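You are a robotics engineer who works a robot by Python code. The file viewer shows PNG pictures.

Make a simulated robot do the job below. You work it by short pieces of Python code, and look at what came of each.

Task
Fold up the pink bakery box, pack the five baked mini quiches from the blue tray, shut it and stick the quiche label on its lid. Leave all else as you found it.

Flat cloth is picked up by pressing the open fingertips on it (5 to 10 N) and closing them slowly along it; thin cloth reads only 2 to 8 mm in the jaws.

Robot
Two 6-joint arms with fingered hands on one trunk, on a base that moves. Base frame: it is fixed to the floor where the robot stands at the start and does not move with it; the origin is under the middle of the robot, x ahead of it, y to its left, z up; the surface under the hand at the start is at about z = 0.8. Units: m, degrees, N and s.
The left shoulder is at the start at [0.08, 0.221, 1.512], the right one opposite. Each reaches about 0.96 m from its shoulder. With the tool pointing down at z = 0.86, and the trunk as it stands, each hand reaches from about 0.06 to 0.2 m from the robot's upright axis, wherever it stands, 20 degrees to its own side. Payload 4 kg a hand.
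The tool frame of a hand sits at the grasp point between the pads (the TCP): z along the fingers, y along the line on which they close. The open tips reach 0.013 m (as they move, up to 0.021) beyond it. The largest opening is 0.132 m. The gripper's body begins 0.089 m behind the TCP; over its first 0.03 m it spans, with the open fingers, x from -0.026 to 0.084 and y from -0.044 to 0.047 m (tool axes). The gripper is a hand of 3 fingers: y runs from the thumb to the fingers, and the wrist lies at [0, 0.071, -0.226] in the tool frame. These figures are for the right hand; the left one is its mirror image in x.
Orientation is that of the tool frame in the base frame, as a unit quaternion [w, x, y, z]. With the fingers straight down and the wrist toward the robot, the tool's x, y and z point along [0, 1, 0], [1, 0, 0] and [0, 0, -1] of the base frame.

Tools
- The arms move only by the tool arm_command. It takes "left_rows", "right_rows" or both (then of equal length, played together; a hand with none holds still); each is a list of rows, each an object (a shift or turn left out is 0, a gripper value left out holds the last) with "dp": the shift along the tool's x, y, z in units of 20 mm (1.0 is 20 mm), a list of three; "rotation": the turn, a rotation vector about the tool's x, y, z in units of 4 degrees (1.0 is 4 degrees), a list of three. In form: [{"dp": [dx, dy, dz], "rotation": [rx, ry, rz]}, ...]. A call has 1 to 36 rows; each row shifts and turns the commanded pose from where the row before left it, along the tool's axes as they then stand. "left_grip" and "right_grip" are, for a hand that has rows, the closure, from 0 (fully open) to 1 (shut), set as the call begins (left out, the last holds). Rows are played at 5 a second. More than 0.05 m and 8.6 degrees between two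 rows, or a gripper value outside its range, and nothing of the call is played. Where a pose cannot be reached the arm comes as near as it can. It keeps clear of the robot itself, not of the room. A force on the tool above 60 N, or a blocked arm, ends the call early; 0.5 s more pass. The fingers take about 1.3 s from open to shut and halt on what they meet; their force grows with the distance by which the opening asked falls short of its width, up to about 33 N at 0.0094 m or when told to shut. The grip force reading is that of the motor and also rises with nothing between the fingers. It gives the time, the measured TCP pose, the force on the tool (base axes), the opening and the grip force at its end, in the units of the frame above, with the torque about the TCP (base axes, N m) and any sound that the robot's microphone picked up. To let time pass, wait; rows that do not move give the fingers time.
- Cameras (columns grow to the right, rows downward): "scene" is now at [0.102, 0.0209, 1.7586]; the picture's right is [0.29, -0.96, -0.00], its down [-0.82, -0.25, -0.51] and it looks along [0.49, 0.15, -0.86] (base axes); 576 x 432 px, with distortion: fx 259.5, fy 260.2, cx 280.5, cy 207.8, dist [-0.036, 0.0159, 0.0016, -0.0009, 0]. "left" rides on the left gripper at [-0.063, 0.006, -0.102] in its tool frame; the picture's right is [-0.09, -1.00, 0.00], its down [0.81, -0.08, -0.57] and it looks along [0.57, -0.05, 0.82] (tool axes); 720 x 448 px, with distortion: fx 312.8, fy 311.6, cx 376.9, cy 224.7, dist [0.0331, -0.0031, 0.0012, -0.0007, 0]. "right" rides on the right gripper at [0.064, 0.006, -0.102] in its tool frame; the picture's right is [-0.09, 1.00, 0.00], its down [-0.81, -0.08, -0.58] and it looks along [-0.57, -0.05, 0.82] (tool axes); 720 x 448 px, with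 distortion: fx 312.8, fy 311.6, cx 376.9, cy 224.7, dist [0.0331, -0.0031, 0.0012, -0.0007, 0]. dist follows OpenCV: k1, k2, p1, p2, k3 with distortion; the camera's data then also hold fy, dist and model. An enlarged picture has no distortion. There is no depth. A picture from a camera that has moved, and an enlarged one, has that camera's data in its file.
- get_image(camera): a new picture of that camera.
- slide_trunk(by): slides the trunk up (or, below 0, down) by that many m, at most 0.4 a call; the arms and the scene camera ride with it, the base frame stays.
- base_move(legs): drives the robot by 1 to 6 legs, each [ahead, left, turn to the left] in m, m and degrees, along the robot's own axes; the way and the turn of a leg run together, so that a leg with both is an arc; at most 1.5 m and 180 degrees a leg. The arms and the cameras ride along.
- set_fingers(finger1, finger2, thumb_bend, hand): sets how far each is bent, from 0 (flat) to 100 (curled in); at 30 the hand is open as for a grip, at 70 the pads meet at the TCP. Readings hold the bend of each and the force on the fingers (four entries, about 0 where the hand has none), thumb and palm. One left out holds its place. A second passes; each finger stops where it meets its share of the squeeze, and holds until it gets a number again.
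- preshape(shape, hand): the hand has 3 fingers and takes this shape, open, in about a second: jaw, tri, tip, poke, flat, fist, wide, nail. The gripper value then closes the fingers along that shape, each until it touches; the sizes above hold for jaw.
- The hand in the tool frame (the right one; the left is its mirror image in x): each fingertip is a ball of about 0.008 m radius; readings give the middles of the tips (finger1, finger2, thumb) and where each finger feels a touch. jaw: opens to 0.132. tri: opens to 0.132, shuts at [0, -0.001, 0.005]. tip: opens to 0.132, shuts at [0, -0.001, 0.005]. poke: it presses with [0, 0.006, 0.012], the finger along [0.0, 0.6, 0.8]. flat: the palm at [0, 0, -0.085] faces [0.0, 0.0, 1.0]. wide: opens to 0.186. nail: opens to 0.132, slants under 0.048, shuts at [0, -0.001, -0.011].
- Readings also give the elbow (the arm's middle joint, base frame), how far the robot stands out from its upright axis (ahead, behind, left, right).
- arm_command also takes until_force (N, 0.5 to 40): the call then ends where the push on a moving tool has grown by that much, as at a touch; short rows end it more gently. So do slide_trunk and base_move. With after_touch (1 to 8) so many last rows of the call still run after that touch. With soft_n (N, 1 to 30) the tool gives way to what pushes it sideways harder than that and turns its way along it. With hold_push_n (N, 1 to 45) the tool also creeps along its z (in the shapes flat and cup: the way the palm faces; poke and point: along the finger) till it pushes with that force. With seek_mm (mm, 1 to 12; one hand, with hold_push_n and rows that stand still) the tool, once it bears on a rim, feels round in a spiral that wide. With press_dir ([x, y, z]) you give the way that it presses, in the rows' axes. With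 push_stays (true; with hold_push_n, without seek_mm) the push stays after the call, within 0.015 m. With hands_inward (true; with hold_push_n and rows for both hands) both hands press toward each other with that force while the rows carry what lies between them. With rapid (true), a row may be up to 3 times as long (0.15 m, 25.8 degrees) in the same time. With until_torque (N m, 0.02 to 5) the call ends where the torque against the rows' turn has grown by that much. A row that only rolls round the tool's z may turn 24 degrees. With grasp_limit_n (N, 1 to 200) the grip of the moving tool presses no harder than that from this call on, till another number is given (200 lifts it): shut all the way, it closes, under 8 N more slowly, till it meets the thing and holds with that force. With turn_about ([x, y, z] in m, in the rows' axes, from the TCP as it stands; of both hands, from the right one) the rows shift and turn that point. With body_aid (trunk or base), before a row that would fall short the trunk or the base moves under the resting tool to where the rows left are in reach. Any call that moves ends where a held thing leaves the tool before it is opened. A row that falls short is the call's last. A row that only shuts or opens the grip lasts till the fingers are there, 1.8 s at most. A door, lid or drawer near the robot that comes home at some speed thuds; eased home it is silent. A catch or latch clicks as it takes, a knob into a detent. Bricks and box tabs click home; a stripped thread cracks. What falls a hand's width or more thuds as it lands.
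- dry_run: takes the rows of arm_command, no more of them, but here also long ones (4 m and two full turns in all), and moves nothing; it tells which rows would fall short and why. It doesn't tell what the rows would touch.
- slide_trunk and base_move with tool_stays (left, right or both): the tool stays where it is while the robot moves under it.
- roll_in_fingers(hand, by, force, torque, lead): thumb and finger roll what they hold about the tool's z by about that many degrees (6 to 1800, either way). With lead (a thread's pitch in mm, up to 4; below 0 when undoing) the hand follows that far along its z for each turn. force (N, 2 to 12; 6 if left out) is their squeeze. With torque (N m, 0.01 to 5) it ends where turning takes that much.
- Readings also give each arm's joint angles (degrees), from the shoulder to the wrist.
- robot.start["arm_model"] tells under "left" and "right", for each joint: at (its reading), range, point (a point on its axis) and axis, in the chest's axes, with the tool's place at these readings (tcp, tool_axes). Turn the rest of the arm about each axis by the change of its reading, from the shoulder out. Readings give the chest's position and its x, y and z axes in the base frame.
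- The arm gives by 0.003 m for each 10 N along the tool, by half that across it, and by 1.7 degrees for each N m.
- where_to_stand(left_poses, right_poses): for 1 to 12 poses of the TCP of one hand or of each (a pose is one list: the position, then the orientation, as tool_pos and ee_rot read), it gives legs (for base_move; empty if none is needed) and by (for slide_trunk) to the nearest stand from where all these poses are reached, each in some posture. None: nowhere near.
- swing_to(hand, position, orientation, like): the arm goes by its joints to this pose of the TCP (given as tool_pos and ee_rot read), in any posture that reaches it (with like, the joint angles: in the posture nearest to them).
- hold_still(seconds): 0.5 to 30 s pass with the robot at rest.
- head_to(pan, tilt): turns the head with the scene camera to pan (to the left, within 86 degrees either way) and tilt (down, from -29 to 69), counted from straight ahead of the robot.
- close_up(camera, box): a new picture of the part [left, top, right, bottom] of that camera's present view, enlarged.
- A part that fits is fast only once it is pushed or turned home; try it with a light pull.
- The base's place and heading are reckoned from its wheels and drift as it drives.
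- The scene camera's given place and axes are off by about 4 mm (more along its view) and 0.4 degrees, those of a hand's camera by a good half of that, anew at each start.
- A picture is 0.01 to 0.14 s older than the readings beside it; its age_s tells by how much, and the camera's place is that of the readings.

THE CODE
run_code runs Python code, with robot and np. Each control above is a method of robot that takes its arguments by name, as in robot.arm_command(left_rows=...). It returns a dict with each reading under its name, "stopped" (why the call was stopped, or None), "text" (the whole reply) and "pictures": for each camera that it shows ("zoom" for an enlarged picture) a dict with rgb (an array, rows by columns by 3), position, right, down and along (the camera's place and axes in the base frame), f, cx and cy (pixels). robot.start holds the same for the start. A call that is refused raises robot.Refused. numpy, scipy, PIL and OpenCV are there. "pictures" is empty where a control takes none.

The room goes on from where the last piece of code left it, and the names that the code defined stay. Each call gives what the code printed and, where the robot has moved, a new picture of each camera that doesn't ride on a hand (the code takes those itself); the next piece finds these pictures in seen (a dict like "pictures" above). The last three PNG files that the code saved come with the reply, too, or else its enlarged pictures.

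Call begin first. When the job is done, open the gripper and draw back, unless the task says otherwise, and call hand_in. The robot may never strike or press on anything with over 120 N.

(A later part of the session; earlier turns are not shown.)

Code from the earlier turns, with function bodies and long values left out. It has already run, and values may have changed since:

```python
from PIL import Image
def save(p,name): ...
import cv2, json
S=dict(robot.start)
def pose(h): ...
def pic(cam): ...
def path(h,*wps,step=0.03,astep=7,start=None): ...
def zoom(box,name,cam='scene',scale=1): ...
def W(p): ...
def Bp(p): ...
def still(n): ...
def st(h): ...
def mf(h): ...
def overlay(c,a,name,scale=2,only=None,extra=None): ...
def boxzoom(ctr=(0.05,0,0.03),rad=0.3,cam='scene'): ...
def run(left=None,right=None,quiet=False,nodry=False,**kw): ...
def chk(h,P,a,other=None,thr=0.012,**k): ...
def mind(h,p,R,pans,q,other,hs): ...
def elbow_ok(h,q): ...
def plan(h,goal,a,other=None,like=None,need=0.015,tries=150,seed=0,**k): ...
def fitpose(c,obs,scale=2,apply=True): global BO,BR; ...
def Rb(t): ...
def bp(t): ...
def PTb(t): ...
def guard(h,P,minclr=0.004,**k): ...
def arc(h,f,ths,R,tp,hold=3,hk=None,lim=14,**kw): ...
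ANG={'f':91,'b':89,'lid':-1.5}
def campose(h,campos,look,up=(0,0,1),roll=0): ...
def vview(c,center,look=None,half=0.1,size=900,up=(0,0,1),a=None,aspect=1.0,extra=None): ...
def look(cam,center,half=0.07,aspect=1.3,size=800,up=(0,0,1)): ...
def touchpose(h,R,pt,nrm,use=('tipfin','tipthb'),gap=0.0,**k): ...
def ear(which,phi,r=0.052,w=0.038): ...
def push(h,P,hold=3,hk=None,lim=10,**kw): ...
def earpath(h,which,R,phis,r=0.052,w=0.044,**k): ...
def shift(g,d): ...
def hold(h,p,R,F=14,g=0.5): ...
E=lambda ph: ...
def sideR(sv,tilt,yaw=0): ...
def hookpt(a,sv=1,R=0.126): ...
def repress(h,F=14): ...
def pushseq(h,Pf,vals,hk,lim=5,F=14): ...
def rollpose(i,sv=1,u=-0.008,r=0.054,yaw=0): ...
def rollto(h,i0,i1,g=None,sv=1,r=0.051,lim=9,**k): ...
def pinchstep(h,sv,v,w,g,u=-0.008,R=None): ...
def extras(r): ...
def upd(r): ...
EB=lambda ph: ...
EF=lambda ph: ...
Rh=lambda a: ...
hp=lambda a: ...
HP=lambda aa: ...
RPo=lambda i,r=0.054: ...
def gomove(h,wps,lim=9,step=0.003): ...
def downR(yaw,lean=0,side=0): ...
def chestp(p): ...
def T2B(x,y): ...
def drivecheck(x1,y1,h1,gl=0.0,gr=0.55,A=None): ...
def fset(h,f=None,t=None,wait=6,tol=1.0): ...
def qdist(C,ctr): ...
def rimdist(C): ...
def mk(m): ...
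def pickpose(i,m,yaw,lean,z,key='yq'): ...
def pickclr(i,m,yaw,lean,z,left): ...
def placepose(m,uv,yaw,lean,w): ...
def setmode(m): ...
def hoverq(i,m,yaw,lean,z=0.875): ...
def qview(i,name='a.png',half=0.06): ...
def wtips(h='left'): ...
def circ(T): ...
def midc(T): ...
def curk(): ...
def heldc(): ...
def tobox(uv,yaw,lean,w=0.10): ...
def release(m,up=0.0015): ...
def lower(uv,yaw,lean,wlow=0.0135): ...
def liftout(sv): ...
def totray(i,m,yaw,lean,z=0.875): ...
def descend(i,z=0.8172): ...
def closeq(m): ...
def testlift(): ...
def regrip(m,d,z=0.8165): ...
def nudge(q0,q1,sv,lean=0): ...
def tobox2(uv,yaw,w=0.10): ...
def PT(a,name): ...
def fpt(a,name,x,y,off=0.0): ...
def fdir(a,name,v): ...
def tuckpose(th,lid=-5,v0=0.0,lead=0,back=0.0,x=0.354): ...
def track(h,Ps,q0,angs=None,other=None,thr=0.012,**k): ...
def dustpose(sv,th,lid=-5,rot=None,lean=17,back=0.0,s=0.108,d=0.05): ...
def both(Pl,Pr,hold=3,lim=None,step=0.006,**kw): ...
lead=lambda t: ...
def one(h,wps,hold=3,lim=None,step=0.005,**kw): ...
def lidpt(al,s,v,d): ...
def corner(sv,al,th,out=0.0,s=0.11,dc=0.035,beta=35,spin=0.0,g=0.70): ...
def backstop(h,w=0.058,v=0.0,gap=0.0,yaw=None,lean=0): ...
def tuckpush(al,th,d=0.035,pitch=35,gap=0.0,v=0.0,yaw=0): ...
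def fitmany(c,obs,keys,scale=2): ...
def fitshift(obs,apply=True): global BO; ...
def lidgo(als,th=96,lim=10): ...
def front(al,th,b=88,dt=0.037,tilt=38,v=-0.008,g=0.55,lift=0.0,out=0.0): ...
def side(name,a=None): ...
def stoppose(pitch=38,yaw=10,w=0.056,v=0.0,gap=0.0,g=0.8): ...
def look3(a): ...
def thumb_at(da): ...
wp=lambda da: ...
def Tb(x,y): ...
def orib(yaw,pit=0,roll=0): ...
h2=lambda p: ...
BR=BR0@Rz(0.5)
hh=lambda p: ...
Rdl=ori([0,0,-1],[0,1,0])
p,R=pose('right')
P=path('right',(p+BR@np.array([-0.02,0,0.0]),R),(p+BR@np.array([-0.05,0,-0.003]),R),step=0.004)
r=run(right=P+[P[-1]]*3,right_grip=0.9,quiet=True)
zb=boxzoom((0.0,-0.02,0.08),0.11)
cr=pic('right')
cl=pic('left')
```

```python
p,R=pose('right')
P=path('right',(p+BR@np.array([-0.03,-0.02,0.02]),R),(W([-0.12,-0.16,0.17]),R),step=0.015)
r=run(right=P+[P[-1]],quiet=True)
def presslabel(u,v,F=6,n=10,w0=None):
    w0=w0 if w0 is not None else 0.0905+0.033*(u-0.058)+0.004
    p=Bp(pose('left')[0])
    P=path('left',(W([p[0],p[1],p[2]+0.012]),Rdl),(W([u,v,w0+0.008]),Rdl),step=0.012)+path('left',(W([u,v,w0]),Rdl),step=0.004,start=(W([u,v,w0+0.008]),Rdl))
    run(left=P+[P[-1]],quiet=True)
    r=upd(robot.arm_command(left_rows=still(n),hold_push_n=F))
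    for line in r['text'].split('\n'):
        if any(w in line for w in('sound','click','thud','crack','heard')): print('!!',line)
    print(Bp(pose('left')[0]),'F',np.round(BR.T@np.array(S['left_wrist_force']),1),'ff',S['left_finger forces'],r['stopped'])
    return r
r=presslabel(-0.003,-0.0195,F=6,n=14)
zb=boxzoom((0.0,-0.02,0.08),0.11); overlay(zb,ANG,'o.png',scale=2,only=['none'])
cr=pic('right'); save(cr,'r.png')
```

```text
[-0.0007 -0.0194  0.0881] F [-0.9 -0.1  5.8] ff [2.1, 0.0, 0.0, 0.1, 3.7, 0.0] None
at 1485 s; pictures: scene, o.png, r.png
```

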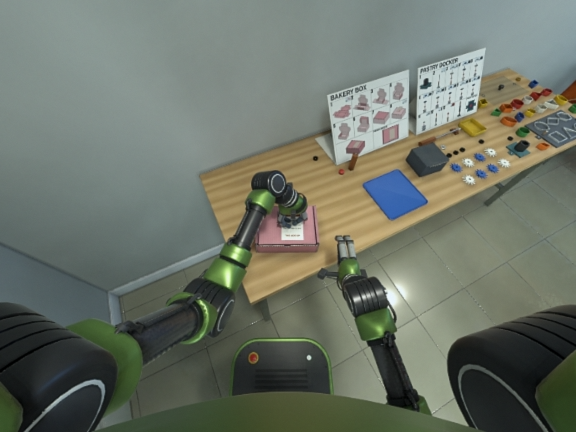

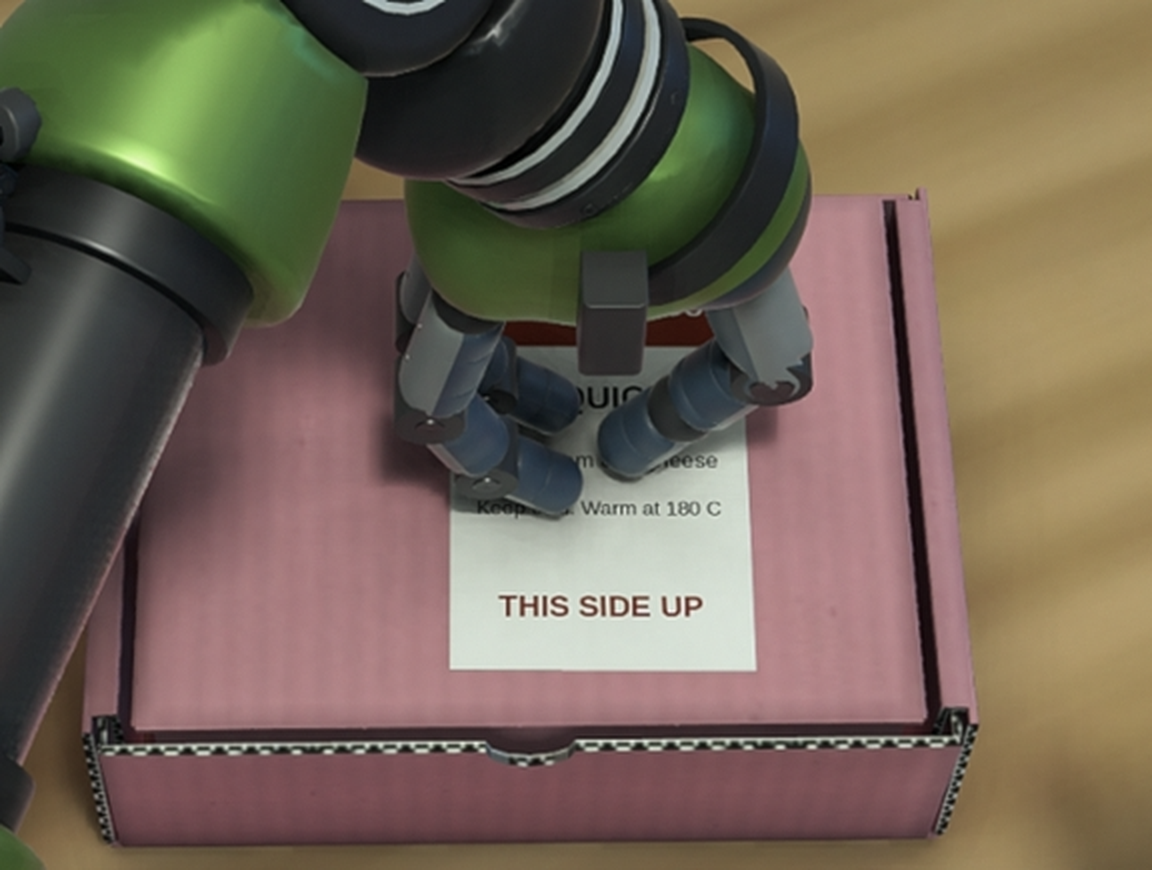

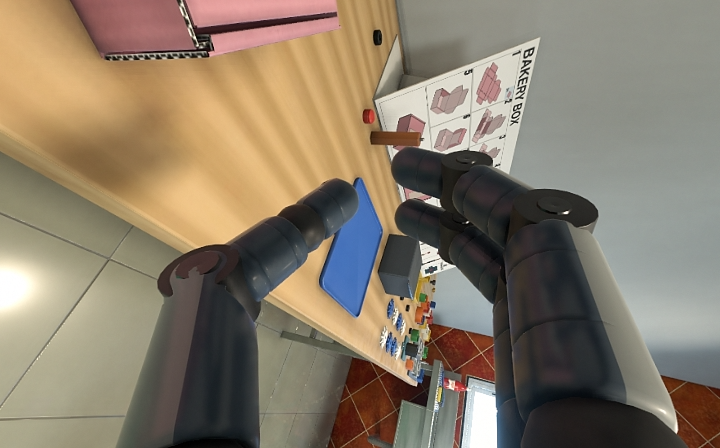

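```python
for (u,v) in [(0.034,0.0),(0.034,-0.039),(-0.003,-0.039),(-0.040,-0.039),(-0.040,0.0),(-0.003,0.0)]:
    r=presslabel(u,v,F=7,n=11)
r=presslabel(-0.003,-0.0195,F=10,n=14)
p=Bp(pose('left')[0])
P=path('left',(W([p[0],p[1],0.11]),Rdl),(W([0.06,0.05,0.17]),Rdl),step=0.012)
r=run(left=P+[P[-1]]*2,quiet=True)
zb=boxzoom((0.0,-0.02,0.08),0.11); overlay(zb,ANG,'o.png',scale=2,only=['none'])
cl=pic('left'); save(cl,'l.png')
```

```text
[ 0.0339 -0.0011  0.0892] F [-2.2  0.1  7.7] ff [2.6, 0.0, 0.1, 0.0, 5.3, 0.0] None
[ 0.033  -0.041   0.0908] F [-0.3 -0.2  8.1] ff [3.6, 0.1, 0.1, 0.0, 4.7, 0.0] None
[-0.0029 -0.0376  0.0899] F [-1.7  1.2  6.6] ff [5.3, 0.0, 0.1, 0.1, 1.8, 0.0] None
[-0.0395 -0.0386  0.0877] F [-0.2  1.9  7.3] ff [4.4, 0.0, 0.1, 0.0, 2.9, 0.0] None
[-0.0385 -0.      0.088 ] F [-0.9 -0.1  7.5] ff [3.1, 0.0, 0.0, 0.0, 4.5, 0.0] None
[-0.0058 -0.0008  0.0882] F [-0.5  0.2  6.4] ff [3.1, 0.0, 0.1, 0.0, 3.9, 0.0] None
[-0.0019 -0.0185  0.0882] F [-2.5  2.7 10.5] ff [7.1, 0.1, 0.1, 0.0, 3.9, 0.0] None
at 1519 s; pictures: scene, o.png, l.png
```

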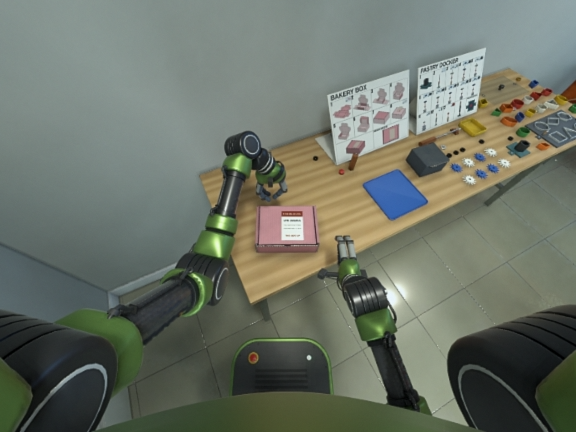

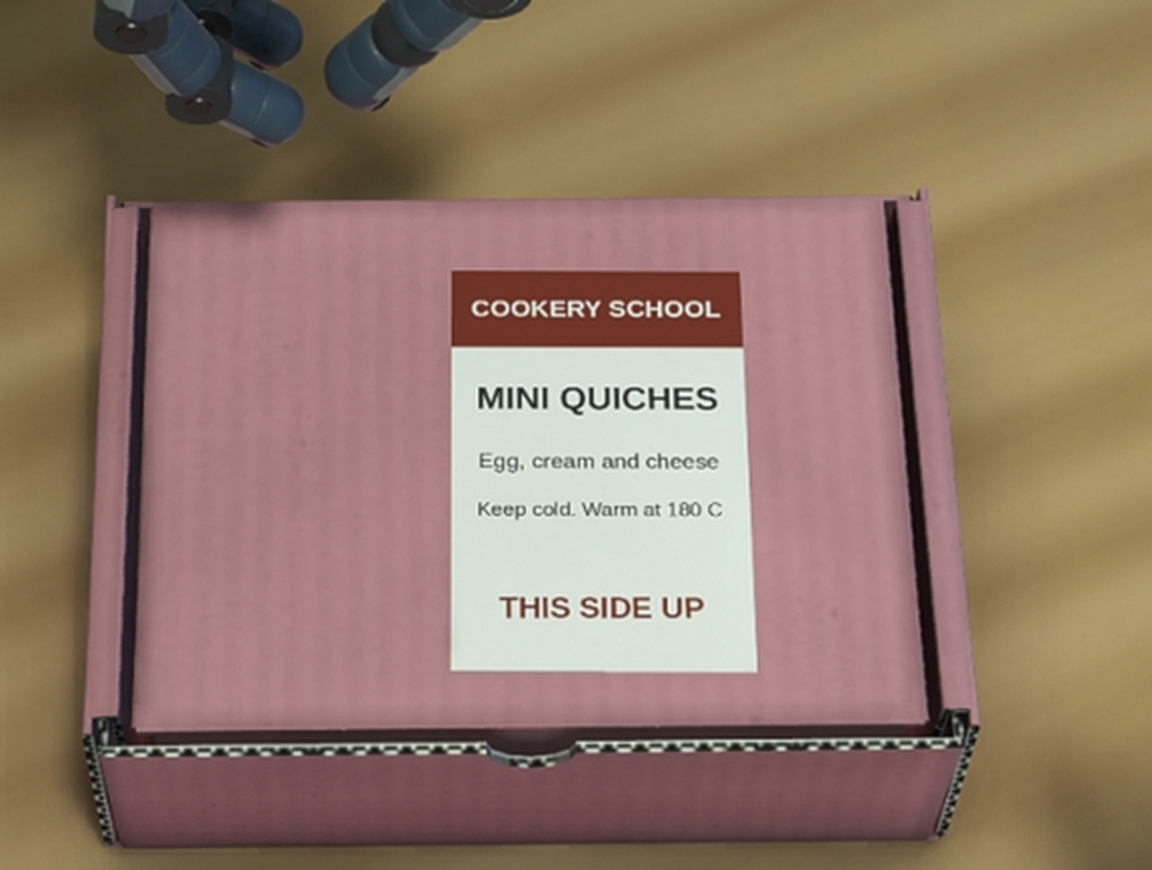

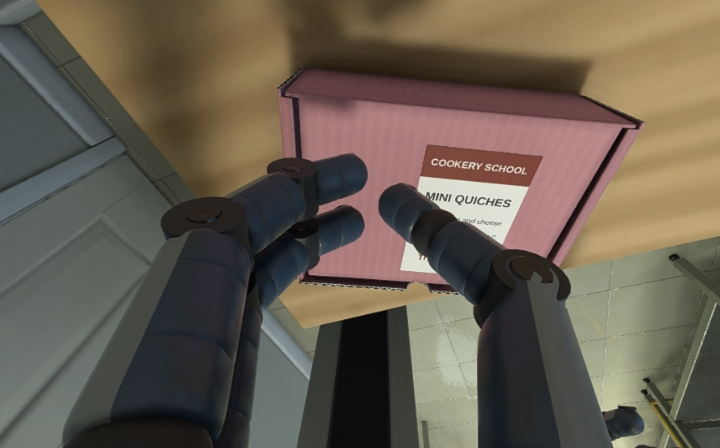

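```python
zb_before=zb
P=path('left',(W([0.0,-0.0195,0.12]),Rdl),step=0.015); run(left=P+[P[-1]],quiet=True)
r=presslabel(-0.003,-0.0195,F=2.5,n=9)
p,R=pose('left')
dp=R.T@(BR@np.array([0.001,0,0]))/0.02
rows=[{'dp':[float(dp[0]),float(dp[1]),0.0],'rotation':[0,0,0]}]*6+still(3)
r=upd(robot.arm_command(left_rows=rows,hold_push_n=2.5))
print(Bp(pose('left')[0]),mf('left'),S['left_finger forces'])
p=Bp(pose('left')[0])
P=path('left',(W([p[0],p[1],0.11]),Rdl),(W([0.06,0.05,0.17]),Rdl),step=0.012)
r=run(left=P+[P[-1]]*2,quiet=True)
zb=boxzoom((0.0,-0.02,0.08),0.11); overlay(zb,ANG,'o.png',scale=2,only=['none'])
def shift(a,b,box):
    x0,y0,x1,y1=box
    g=lambda c:cv2.cvtColor(np.ascontiguousarray(c['rgb']),cv2.COLOR_RGB2GRAY).astype(np.float32)[y0:y1,x0:x1]
    return cv2.phaseCorrelate(g(a),g(b),cv2.createHanningWindow((x1-x0,y1-y0),cv2.CV_32F))
print('label',shift(zb_before,zb,(215,125,390,345)),'front',shift(zb_before,zb,(200,345,330,430)),'right corner',shift(zb_before,zb,(420,320,510,430)))
```

```text
[-0.0018 -0.0219  0.0898] F [ 0.  -0.1  2.3] ff [2.4, 0.0, 0.0, 0.1, 0.1, 0.0] None
[ 0.0045 -0.021   0.0898] [-1.5846 -0.079   2.79  ] [2.2, 0.0, 0.0, 0.0, 0.6, 0.1]
label ((0.011933633922382114, 0.47365366806410236), 0.9940321381180375) front ((0.5729196274285187, -0.038072295207065565), 0.9606066800341194) right corner ((0.012393752895164312, -0.009270367469348173), 0.9683166540110553)
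at 1530 s; pictures: scene, o.png
```

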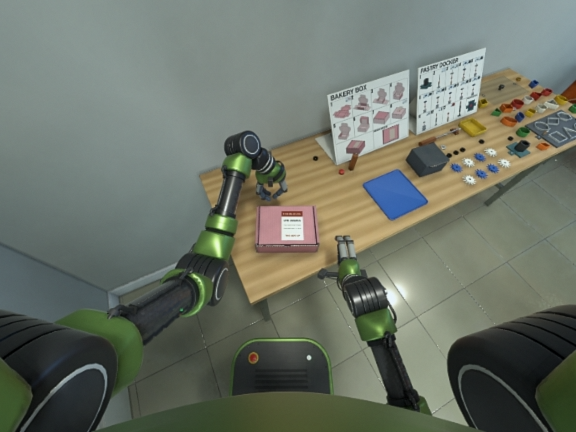

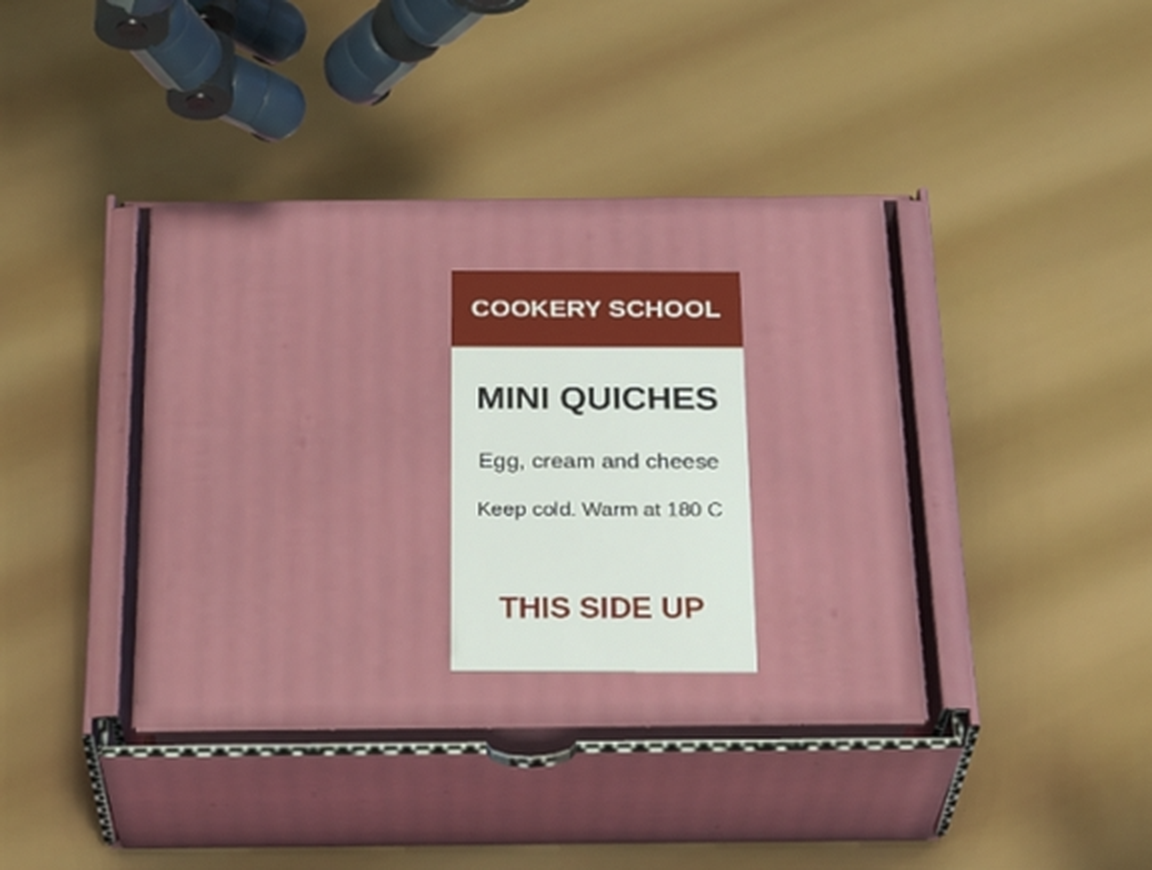

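```python
Pl=path('left',(W([0.02,0.16,0.26]),Rdl),(W([-0.10,0.26,0.28]),Rdl),step=0.025)
p,R=pose('right')
Pr=path('right',(W([-0.10,-0.22,0.27]),R),step=0.015)
r=run(left=Pl,right=Pr+[Pr[-1]],quiet=True)
r=upd(robot.arm_command(left_rows=still(8),right_rows=still(8),left_grip=0.0,right_grip=0.0))
st('left'); st('right')
zb=boxzoom((0.0,0.0,0.05),0.17); overlay(zb,ANG,'o.png',scale=2,only=['none'])
z2=zoom([300,40,576,247],'z2.png',scale=2)
s0=robot.start['pictures']['scene'] if 'pictures' in robot.start else robot.start['scene']
Image.fromarray(s0['rgb']).resize((1152,864),Image.LANCZOS).save('s0.png')
```

```text
Traceback (most recent call last):
  File "code249", line 4, in <module>
    r=run(left=Pl,right=Pr+[Pr[-1]],quiet=True)
  File "code40", line 17, in run
    if 'fall short' in t: raise Short(t)
                          ^^^^^^^^^^^^^^
Short: left hand would fall short: row 7, 8, 9, 10, 11, 12, 13, 14 (row 7: joint 5 at its end (1 is at the shoulder); short by 0.009 m and 0.0 degrees; no clear posture reaches the last pose from here; it does with the base 0.071 m ahead and 0.071 to the left and the trunk moved by 0.15; it does with the tool turned by [-9.0, -29.0, 0.0] degrees about the base axes; with body_aid the robot looks for a place from which the rows are in reach)
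left fingertips at the last pose, as now bent (base frame): [[0.6, 0.893, 1.077], [0.577, 0.9, 1.077], [0.582, 0.877, 1.078]]
right fingertips at the last pose, as now bent (base frame): [[0.447, 0.441, 1.083], [0.44, 0.418, 1.083], [0.433, 0.433, 1.054]]
at 1530 s; pictures: scene
```

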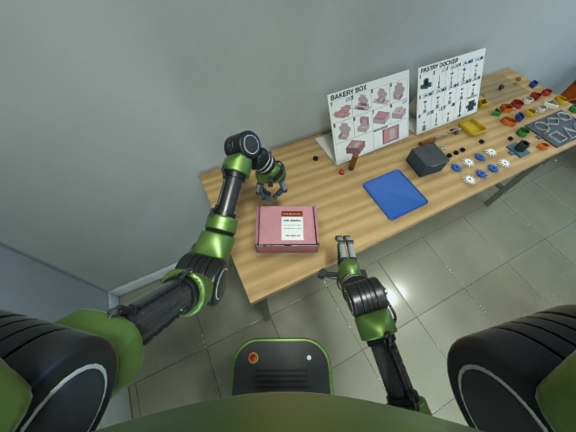

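```python
Pl=plan('left',[15,-12,0,128,30,-80,110],ANG,g=0.97,need=0.04)
print(np.round([Bp(p) for p,R in Pl],3))
p,R=pose('right')
Pr=path('right',(W([-0.10,-0.22,0.27]),R),step=0.015)
r=run(left=Pl+[Pl[-1]],right=Pr+[Pr[-1]],quiet=True)
r=upd(robot.arm_command(left_rows=still(8),right_rows=still(8),left_grip=0.0,right_grip=0.0))
st('left'); st('right')
zb=boxzoom((0.0,0.0,0.05),0.17); overlay(zb,ANG,'o.png',scale=2,only=['none'])
z2=zoom([300,40,576,247],'z2.png',scale=2)
s0=robot.start['pictures']['scene'] if 'pictures' in robot.start else robot.start['scene']
Image.fromarray(s0['rgb']).resize((1152,864),Image.LANCZOS).save('s0.png')
```

```text
plan left try 0 rows 8 q1 [ 15. -12. 128.  30. -80. 110.] end clearance 0.189
[[ 0.056  0.087  0.157]
 [ 0.047  0.124  0.15 ]
 [ 0.035  0.16   0.146]
 [ 0.019  0.194  0.145]
 [ 0.     0.225  0.147]
 [-0.021  0.255  0.153]
 [-0.045  0.282  0.161]
 [-0.071  0.306  0.173]]
left B [-0.0716  0.3052  0.1757] z [ 0.3179  0.2163 -0.9231] y [-0.6182  0.7855 -0.0289] F [ 0.   0.  -0.1] w 0.1317 J [14.8, -12.3, 0.0, 128.0, 29.9, -79.4, 109.9] ff [0.1, 0.1, 0.0, 0.0, 0.0, 0.0]
right B [-0.1006 -0.2187  0.2698] z [ 0.9451  0.0049 -0.3267] y [0.3266 0.0074 0.9451] F [ 0.0963  0.3475 -0.2   ] w 0.1315 J [6.1, -29.6, 0.0, 145.4, 3.3, -84.9, -6.2] ff [0.0, 0.1, 0.0, 0.0, 0.0, 0.1]
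at 1535 s; pictures: scene, o.png, z2.png, s0.png
```

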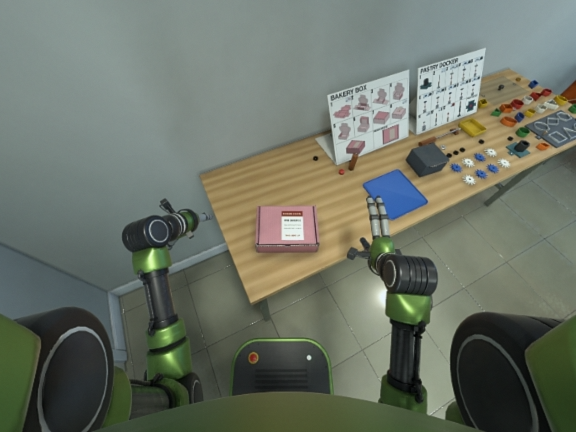

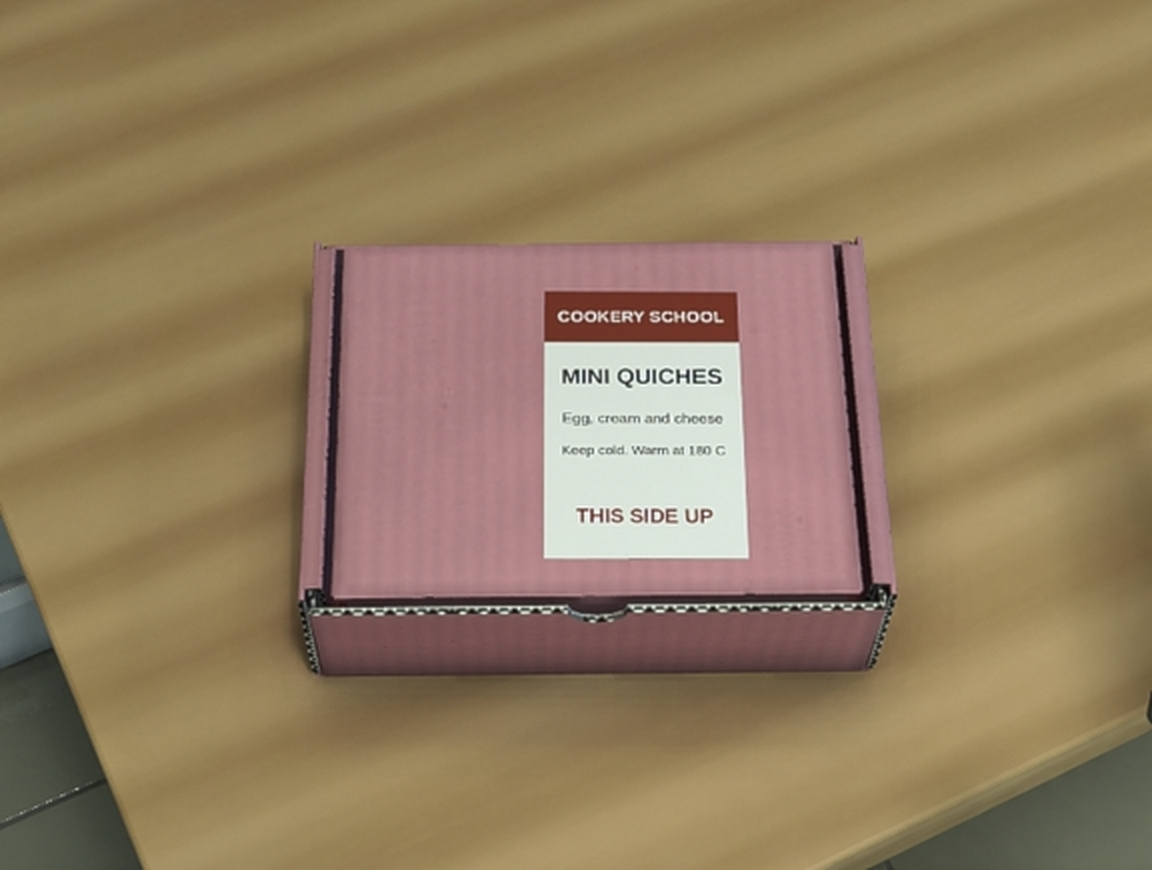

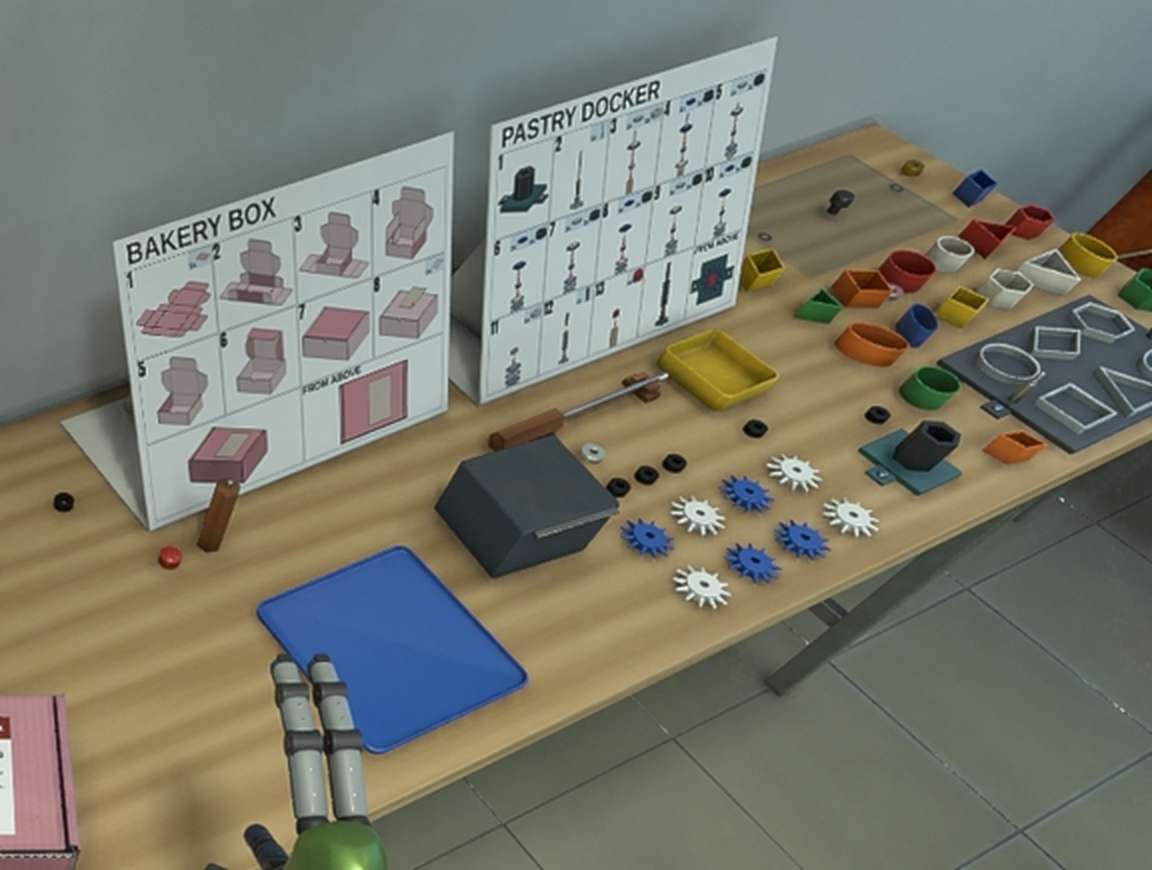

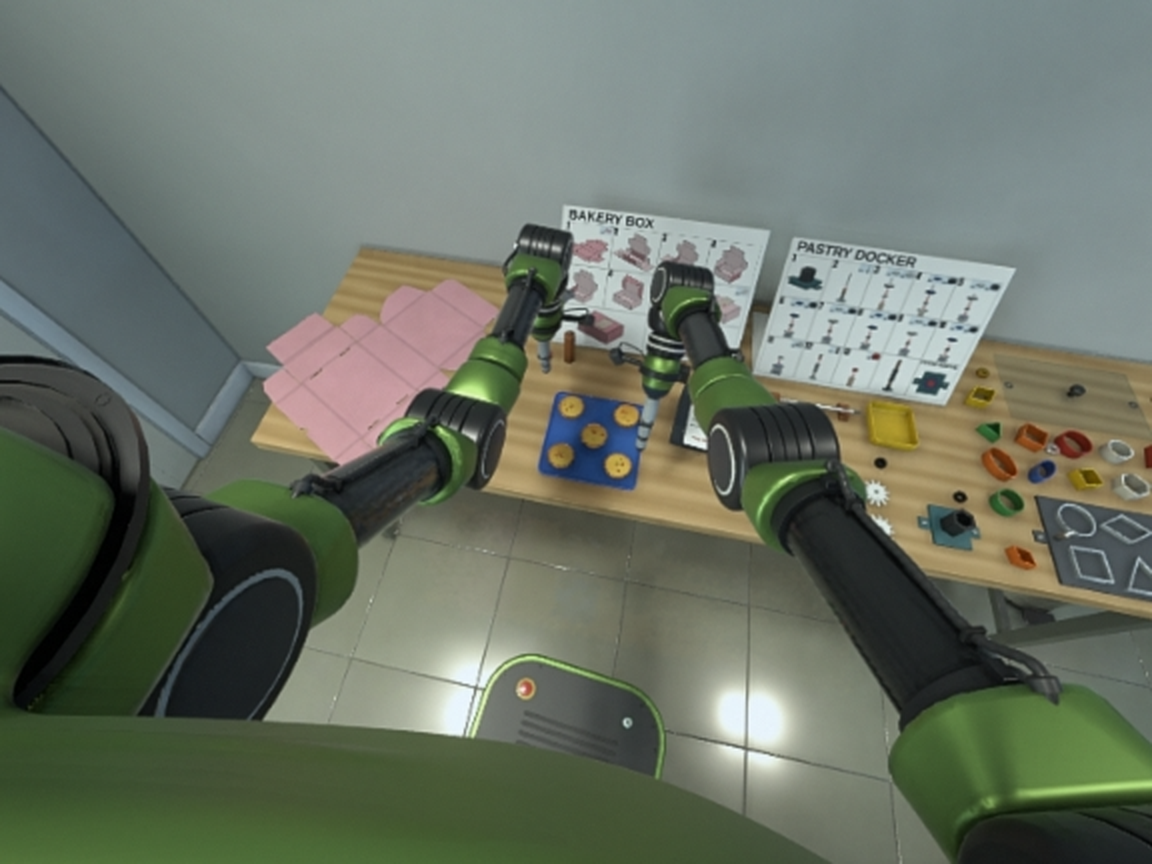

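```python
r=upd(robot.base_move(legs=[[-0.18,0,0]])); print(r['stopped'])
r=upd(robot.hold_still(seconds=6))
print([l for l in r['text'].split('\n') if any(w in l for w in('sound','stops so far','heard'))])
zb=boxzoom((0.0,0.0,0.04),0.14); overlay(zb,ANG,'o.png',scale=2,only=['none'])
cr=pic('right'); save(cr,'r.png')
```

```text
None
['stops so far: 1, the hardest at 64 N']
at 1543 s; pictures: scene, o.png, r.png
```

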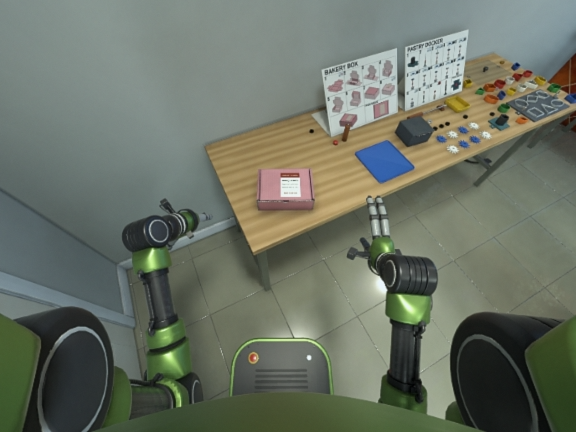

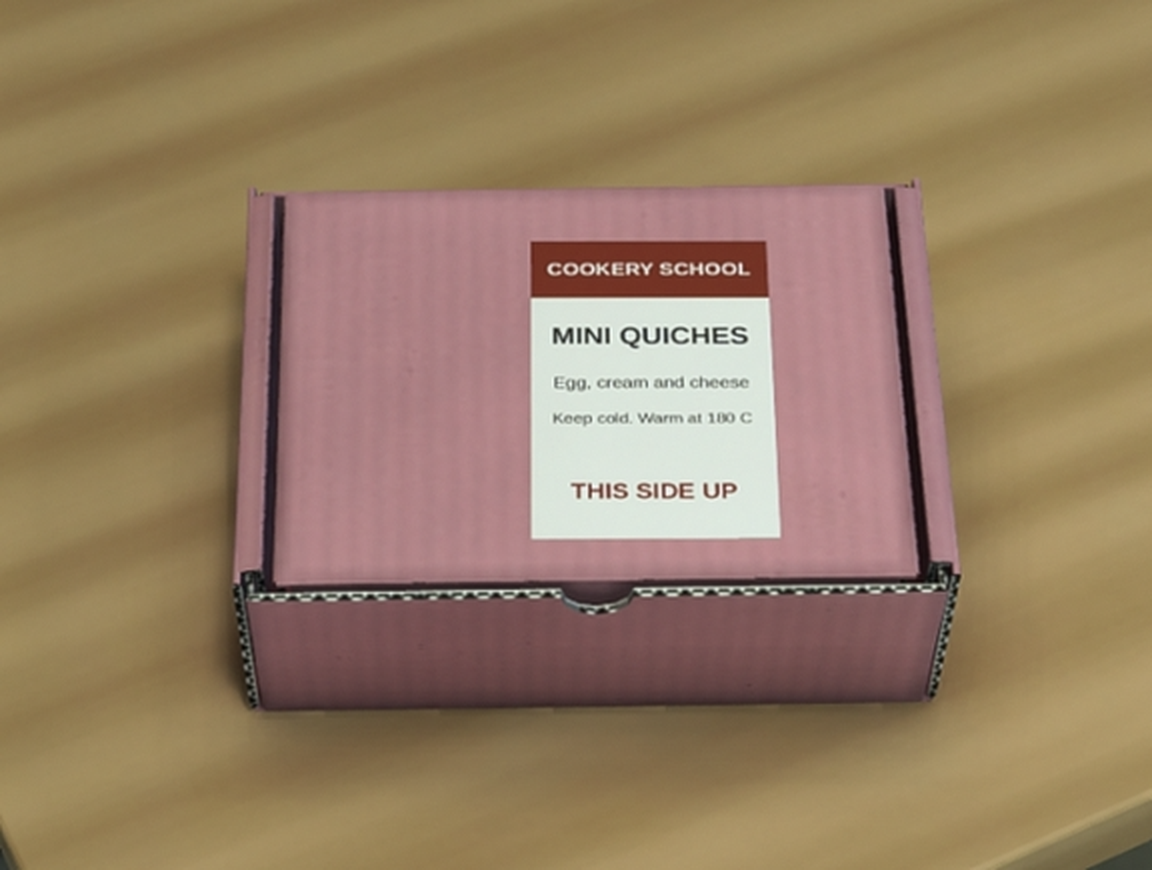

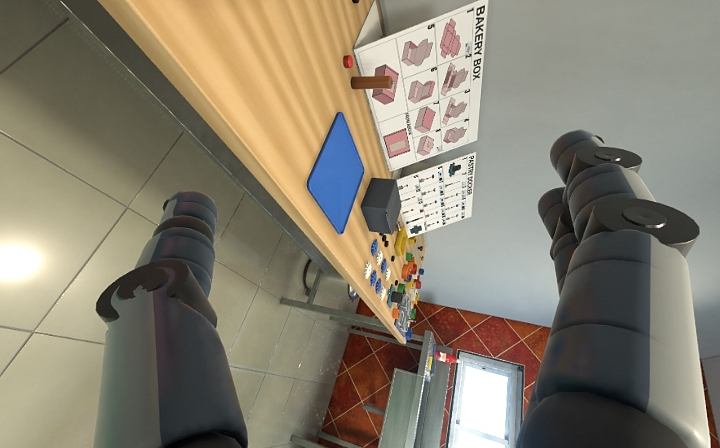

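Request:
hand_in()

```text
Handed in.
```

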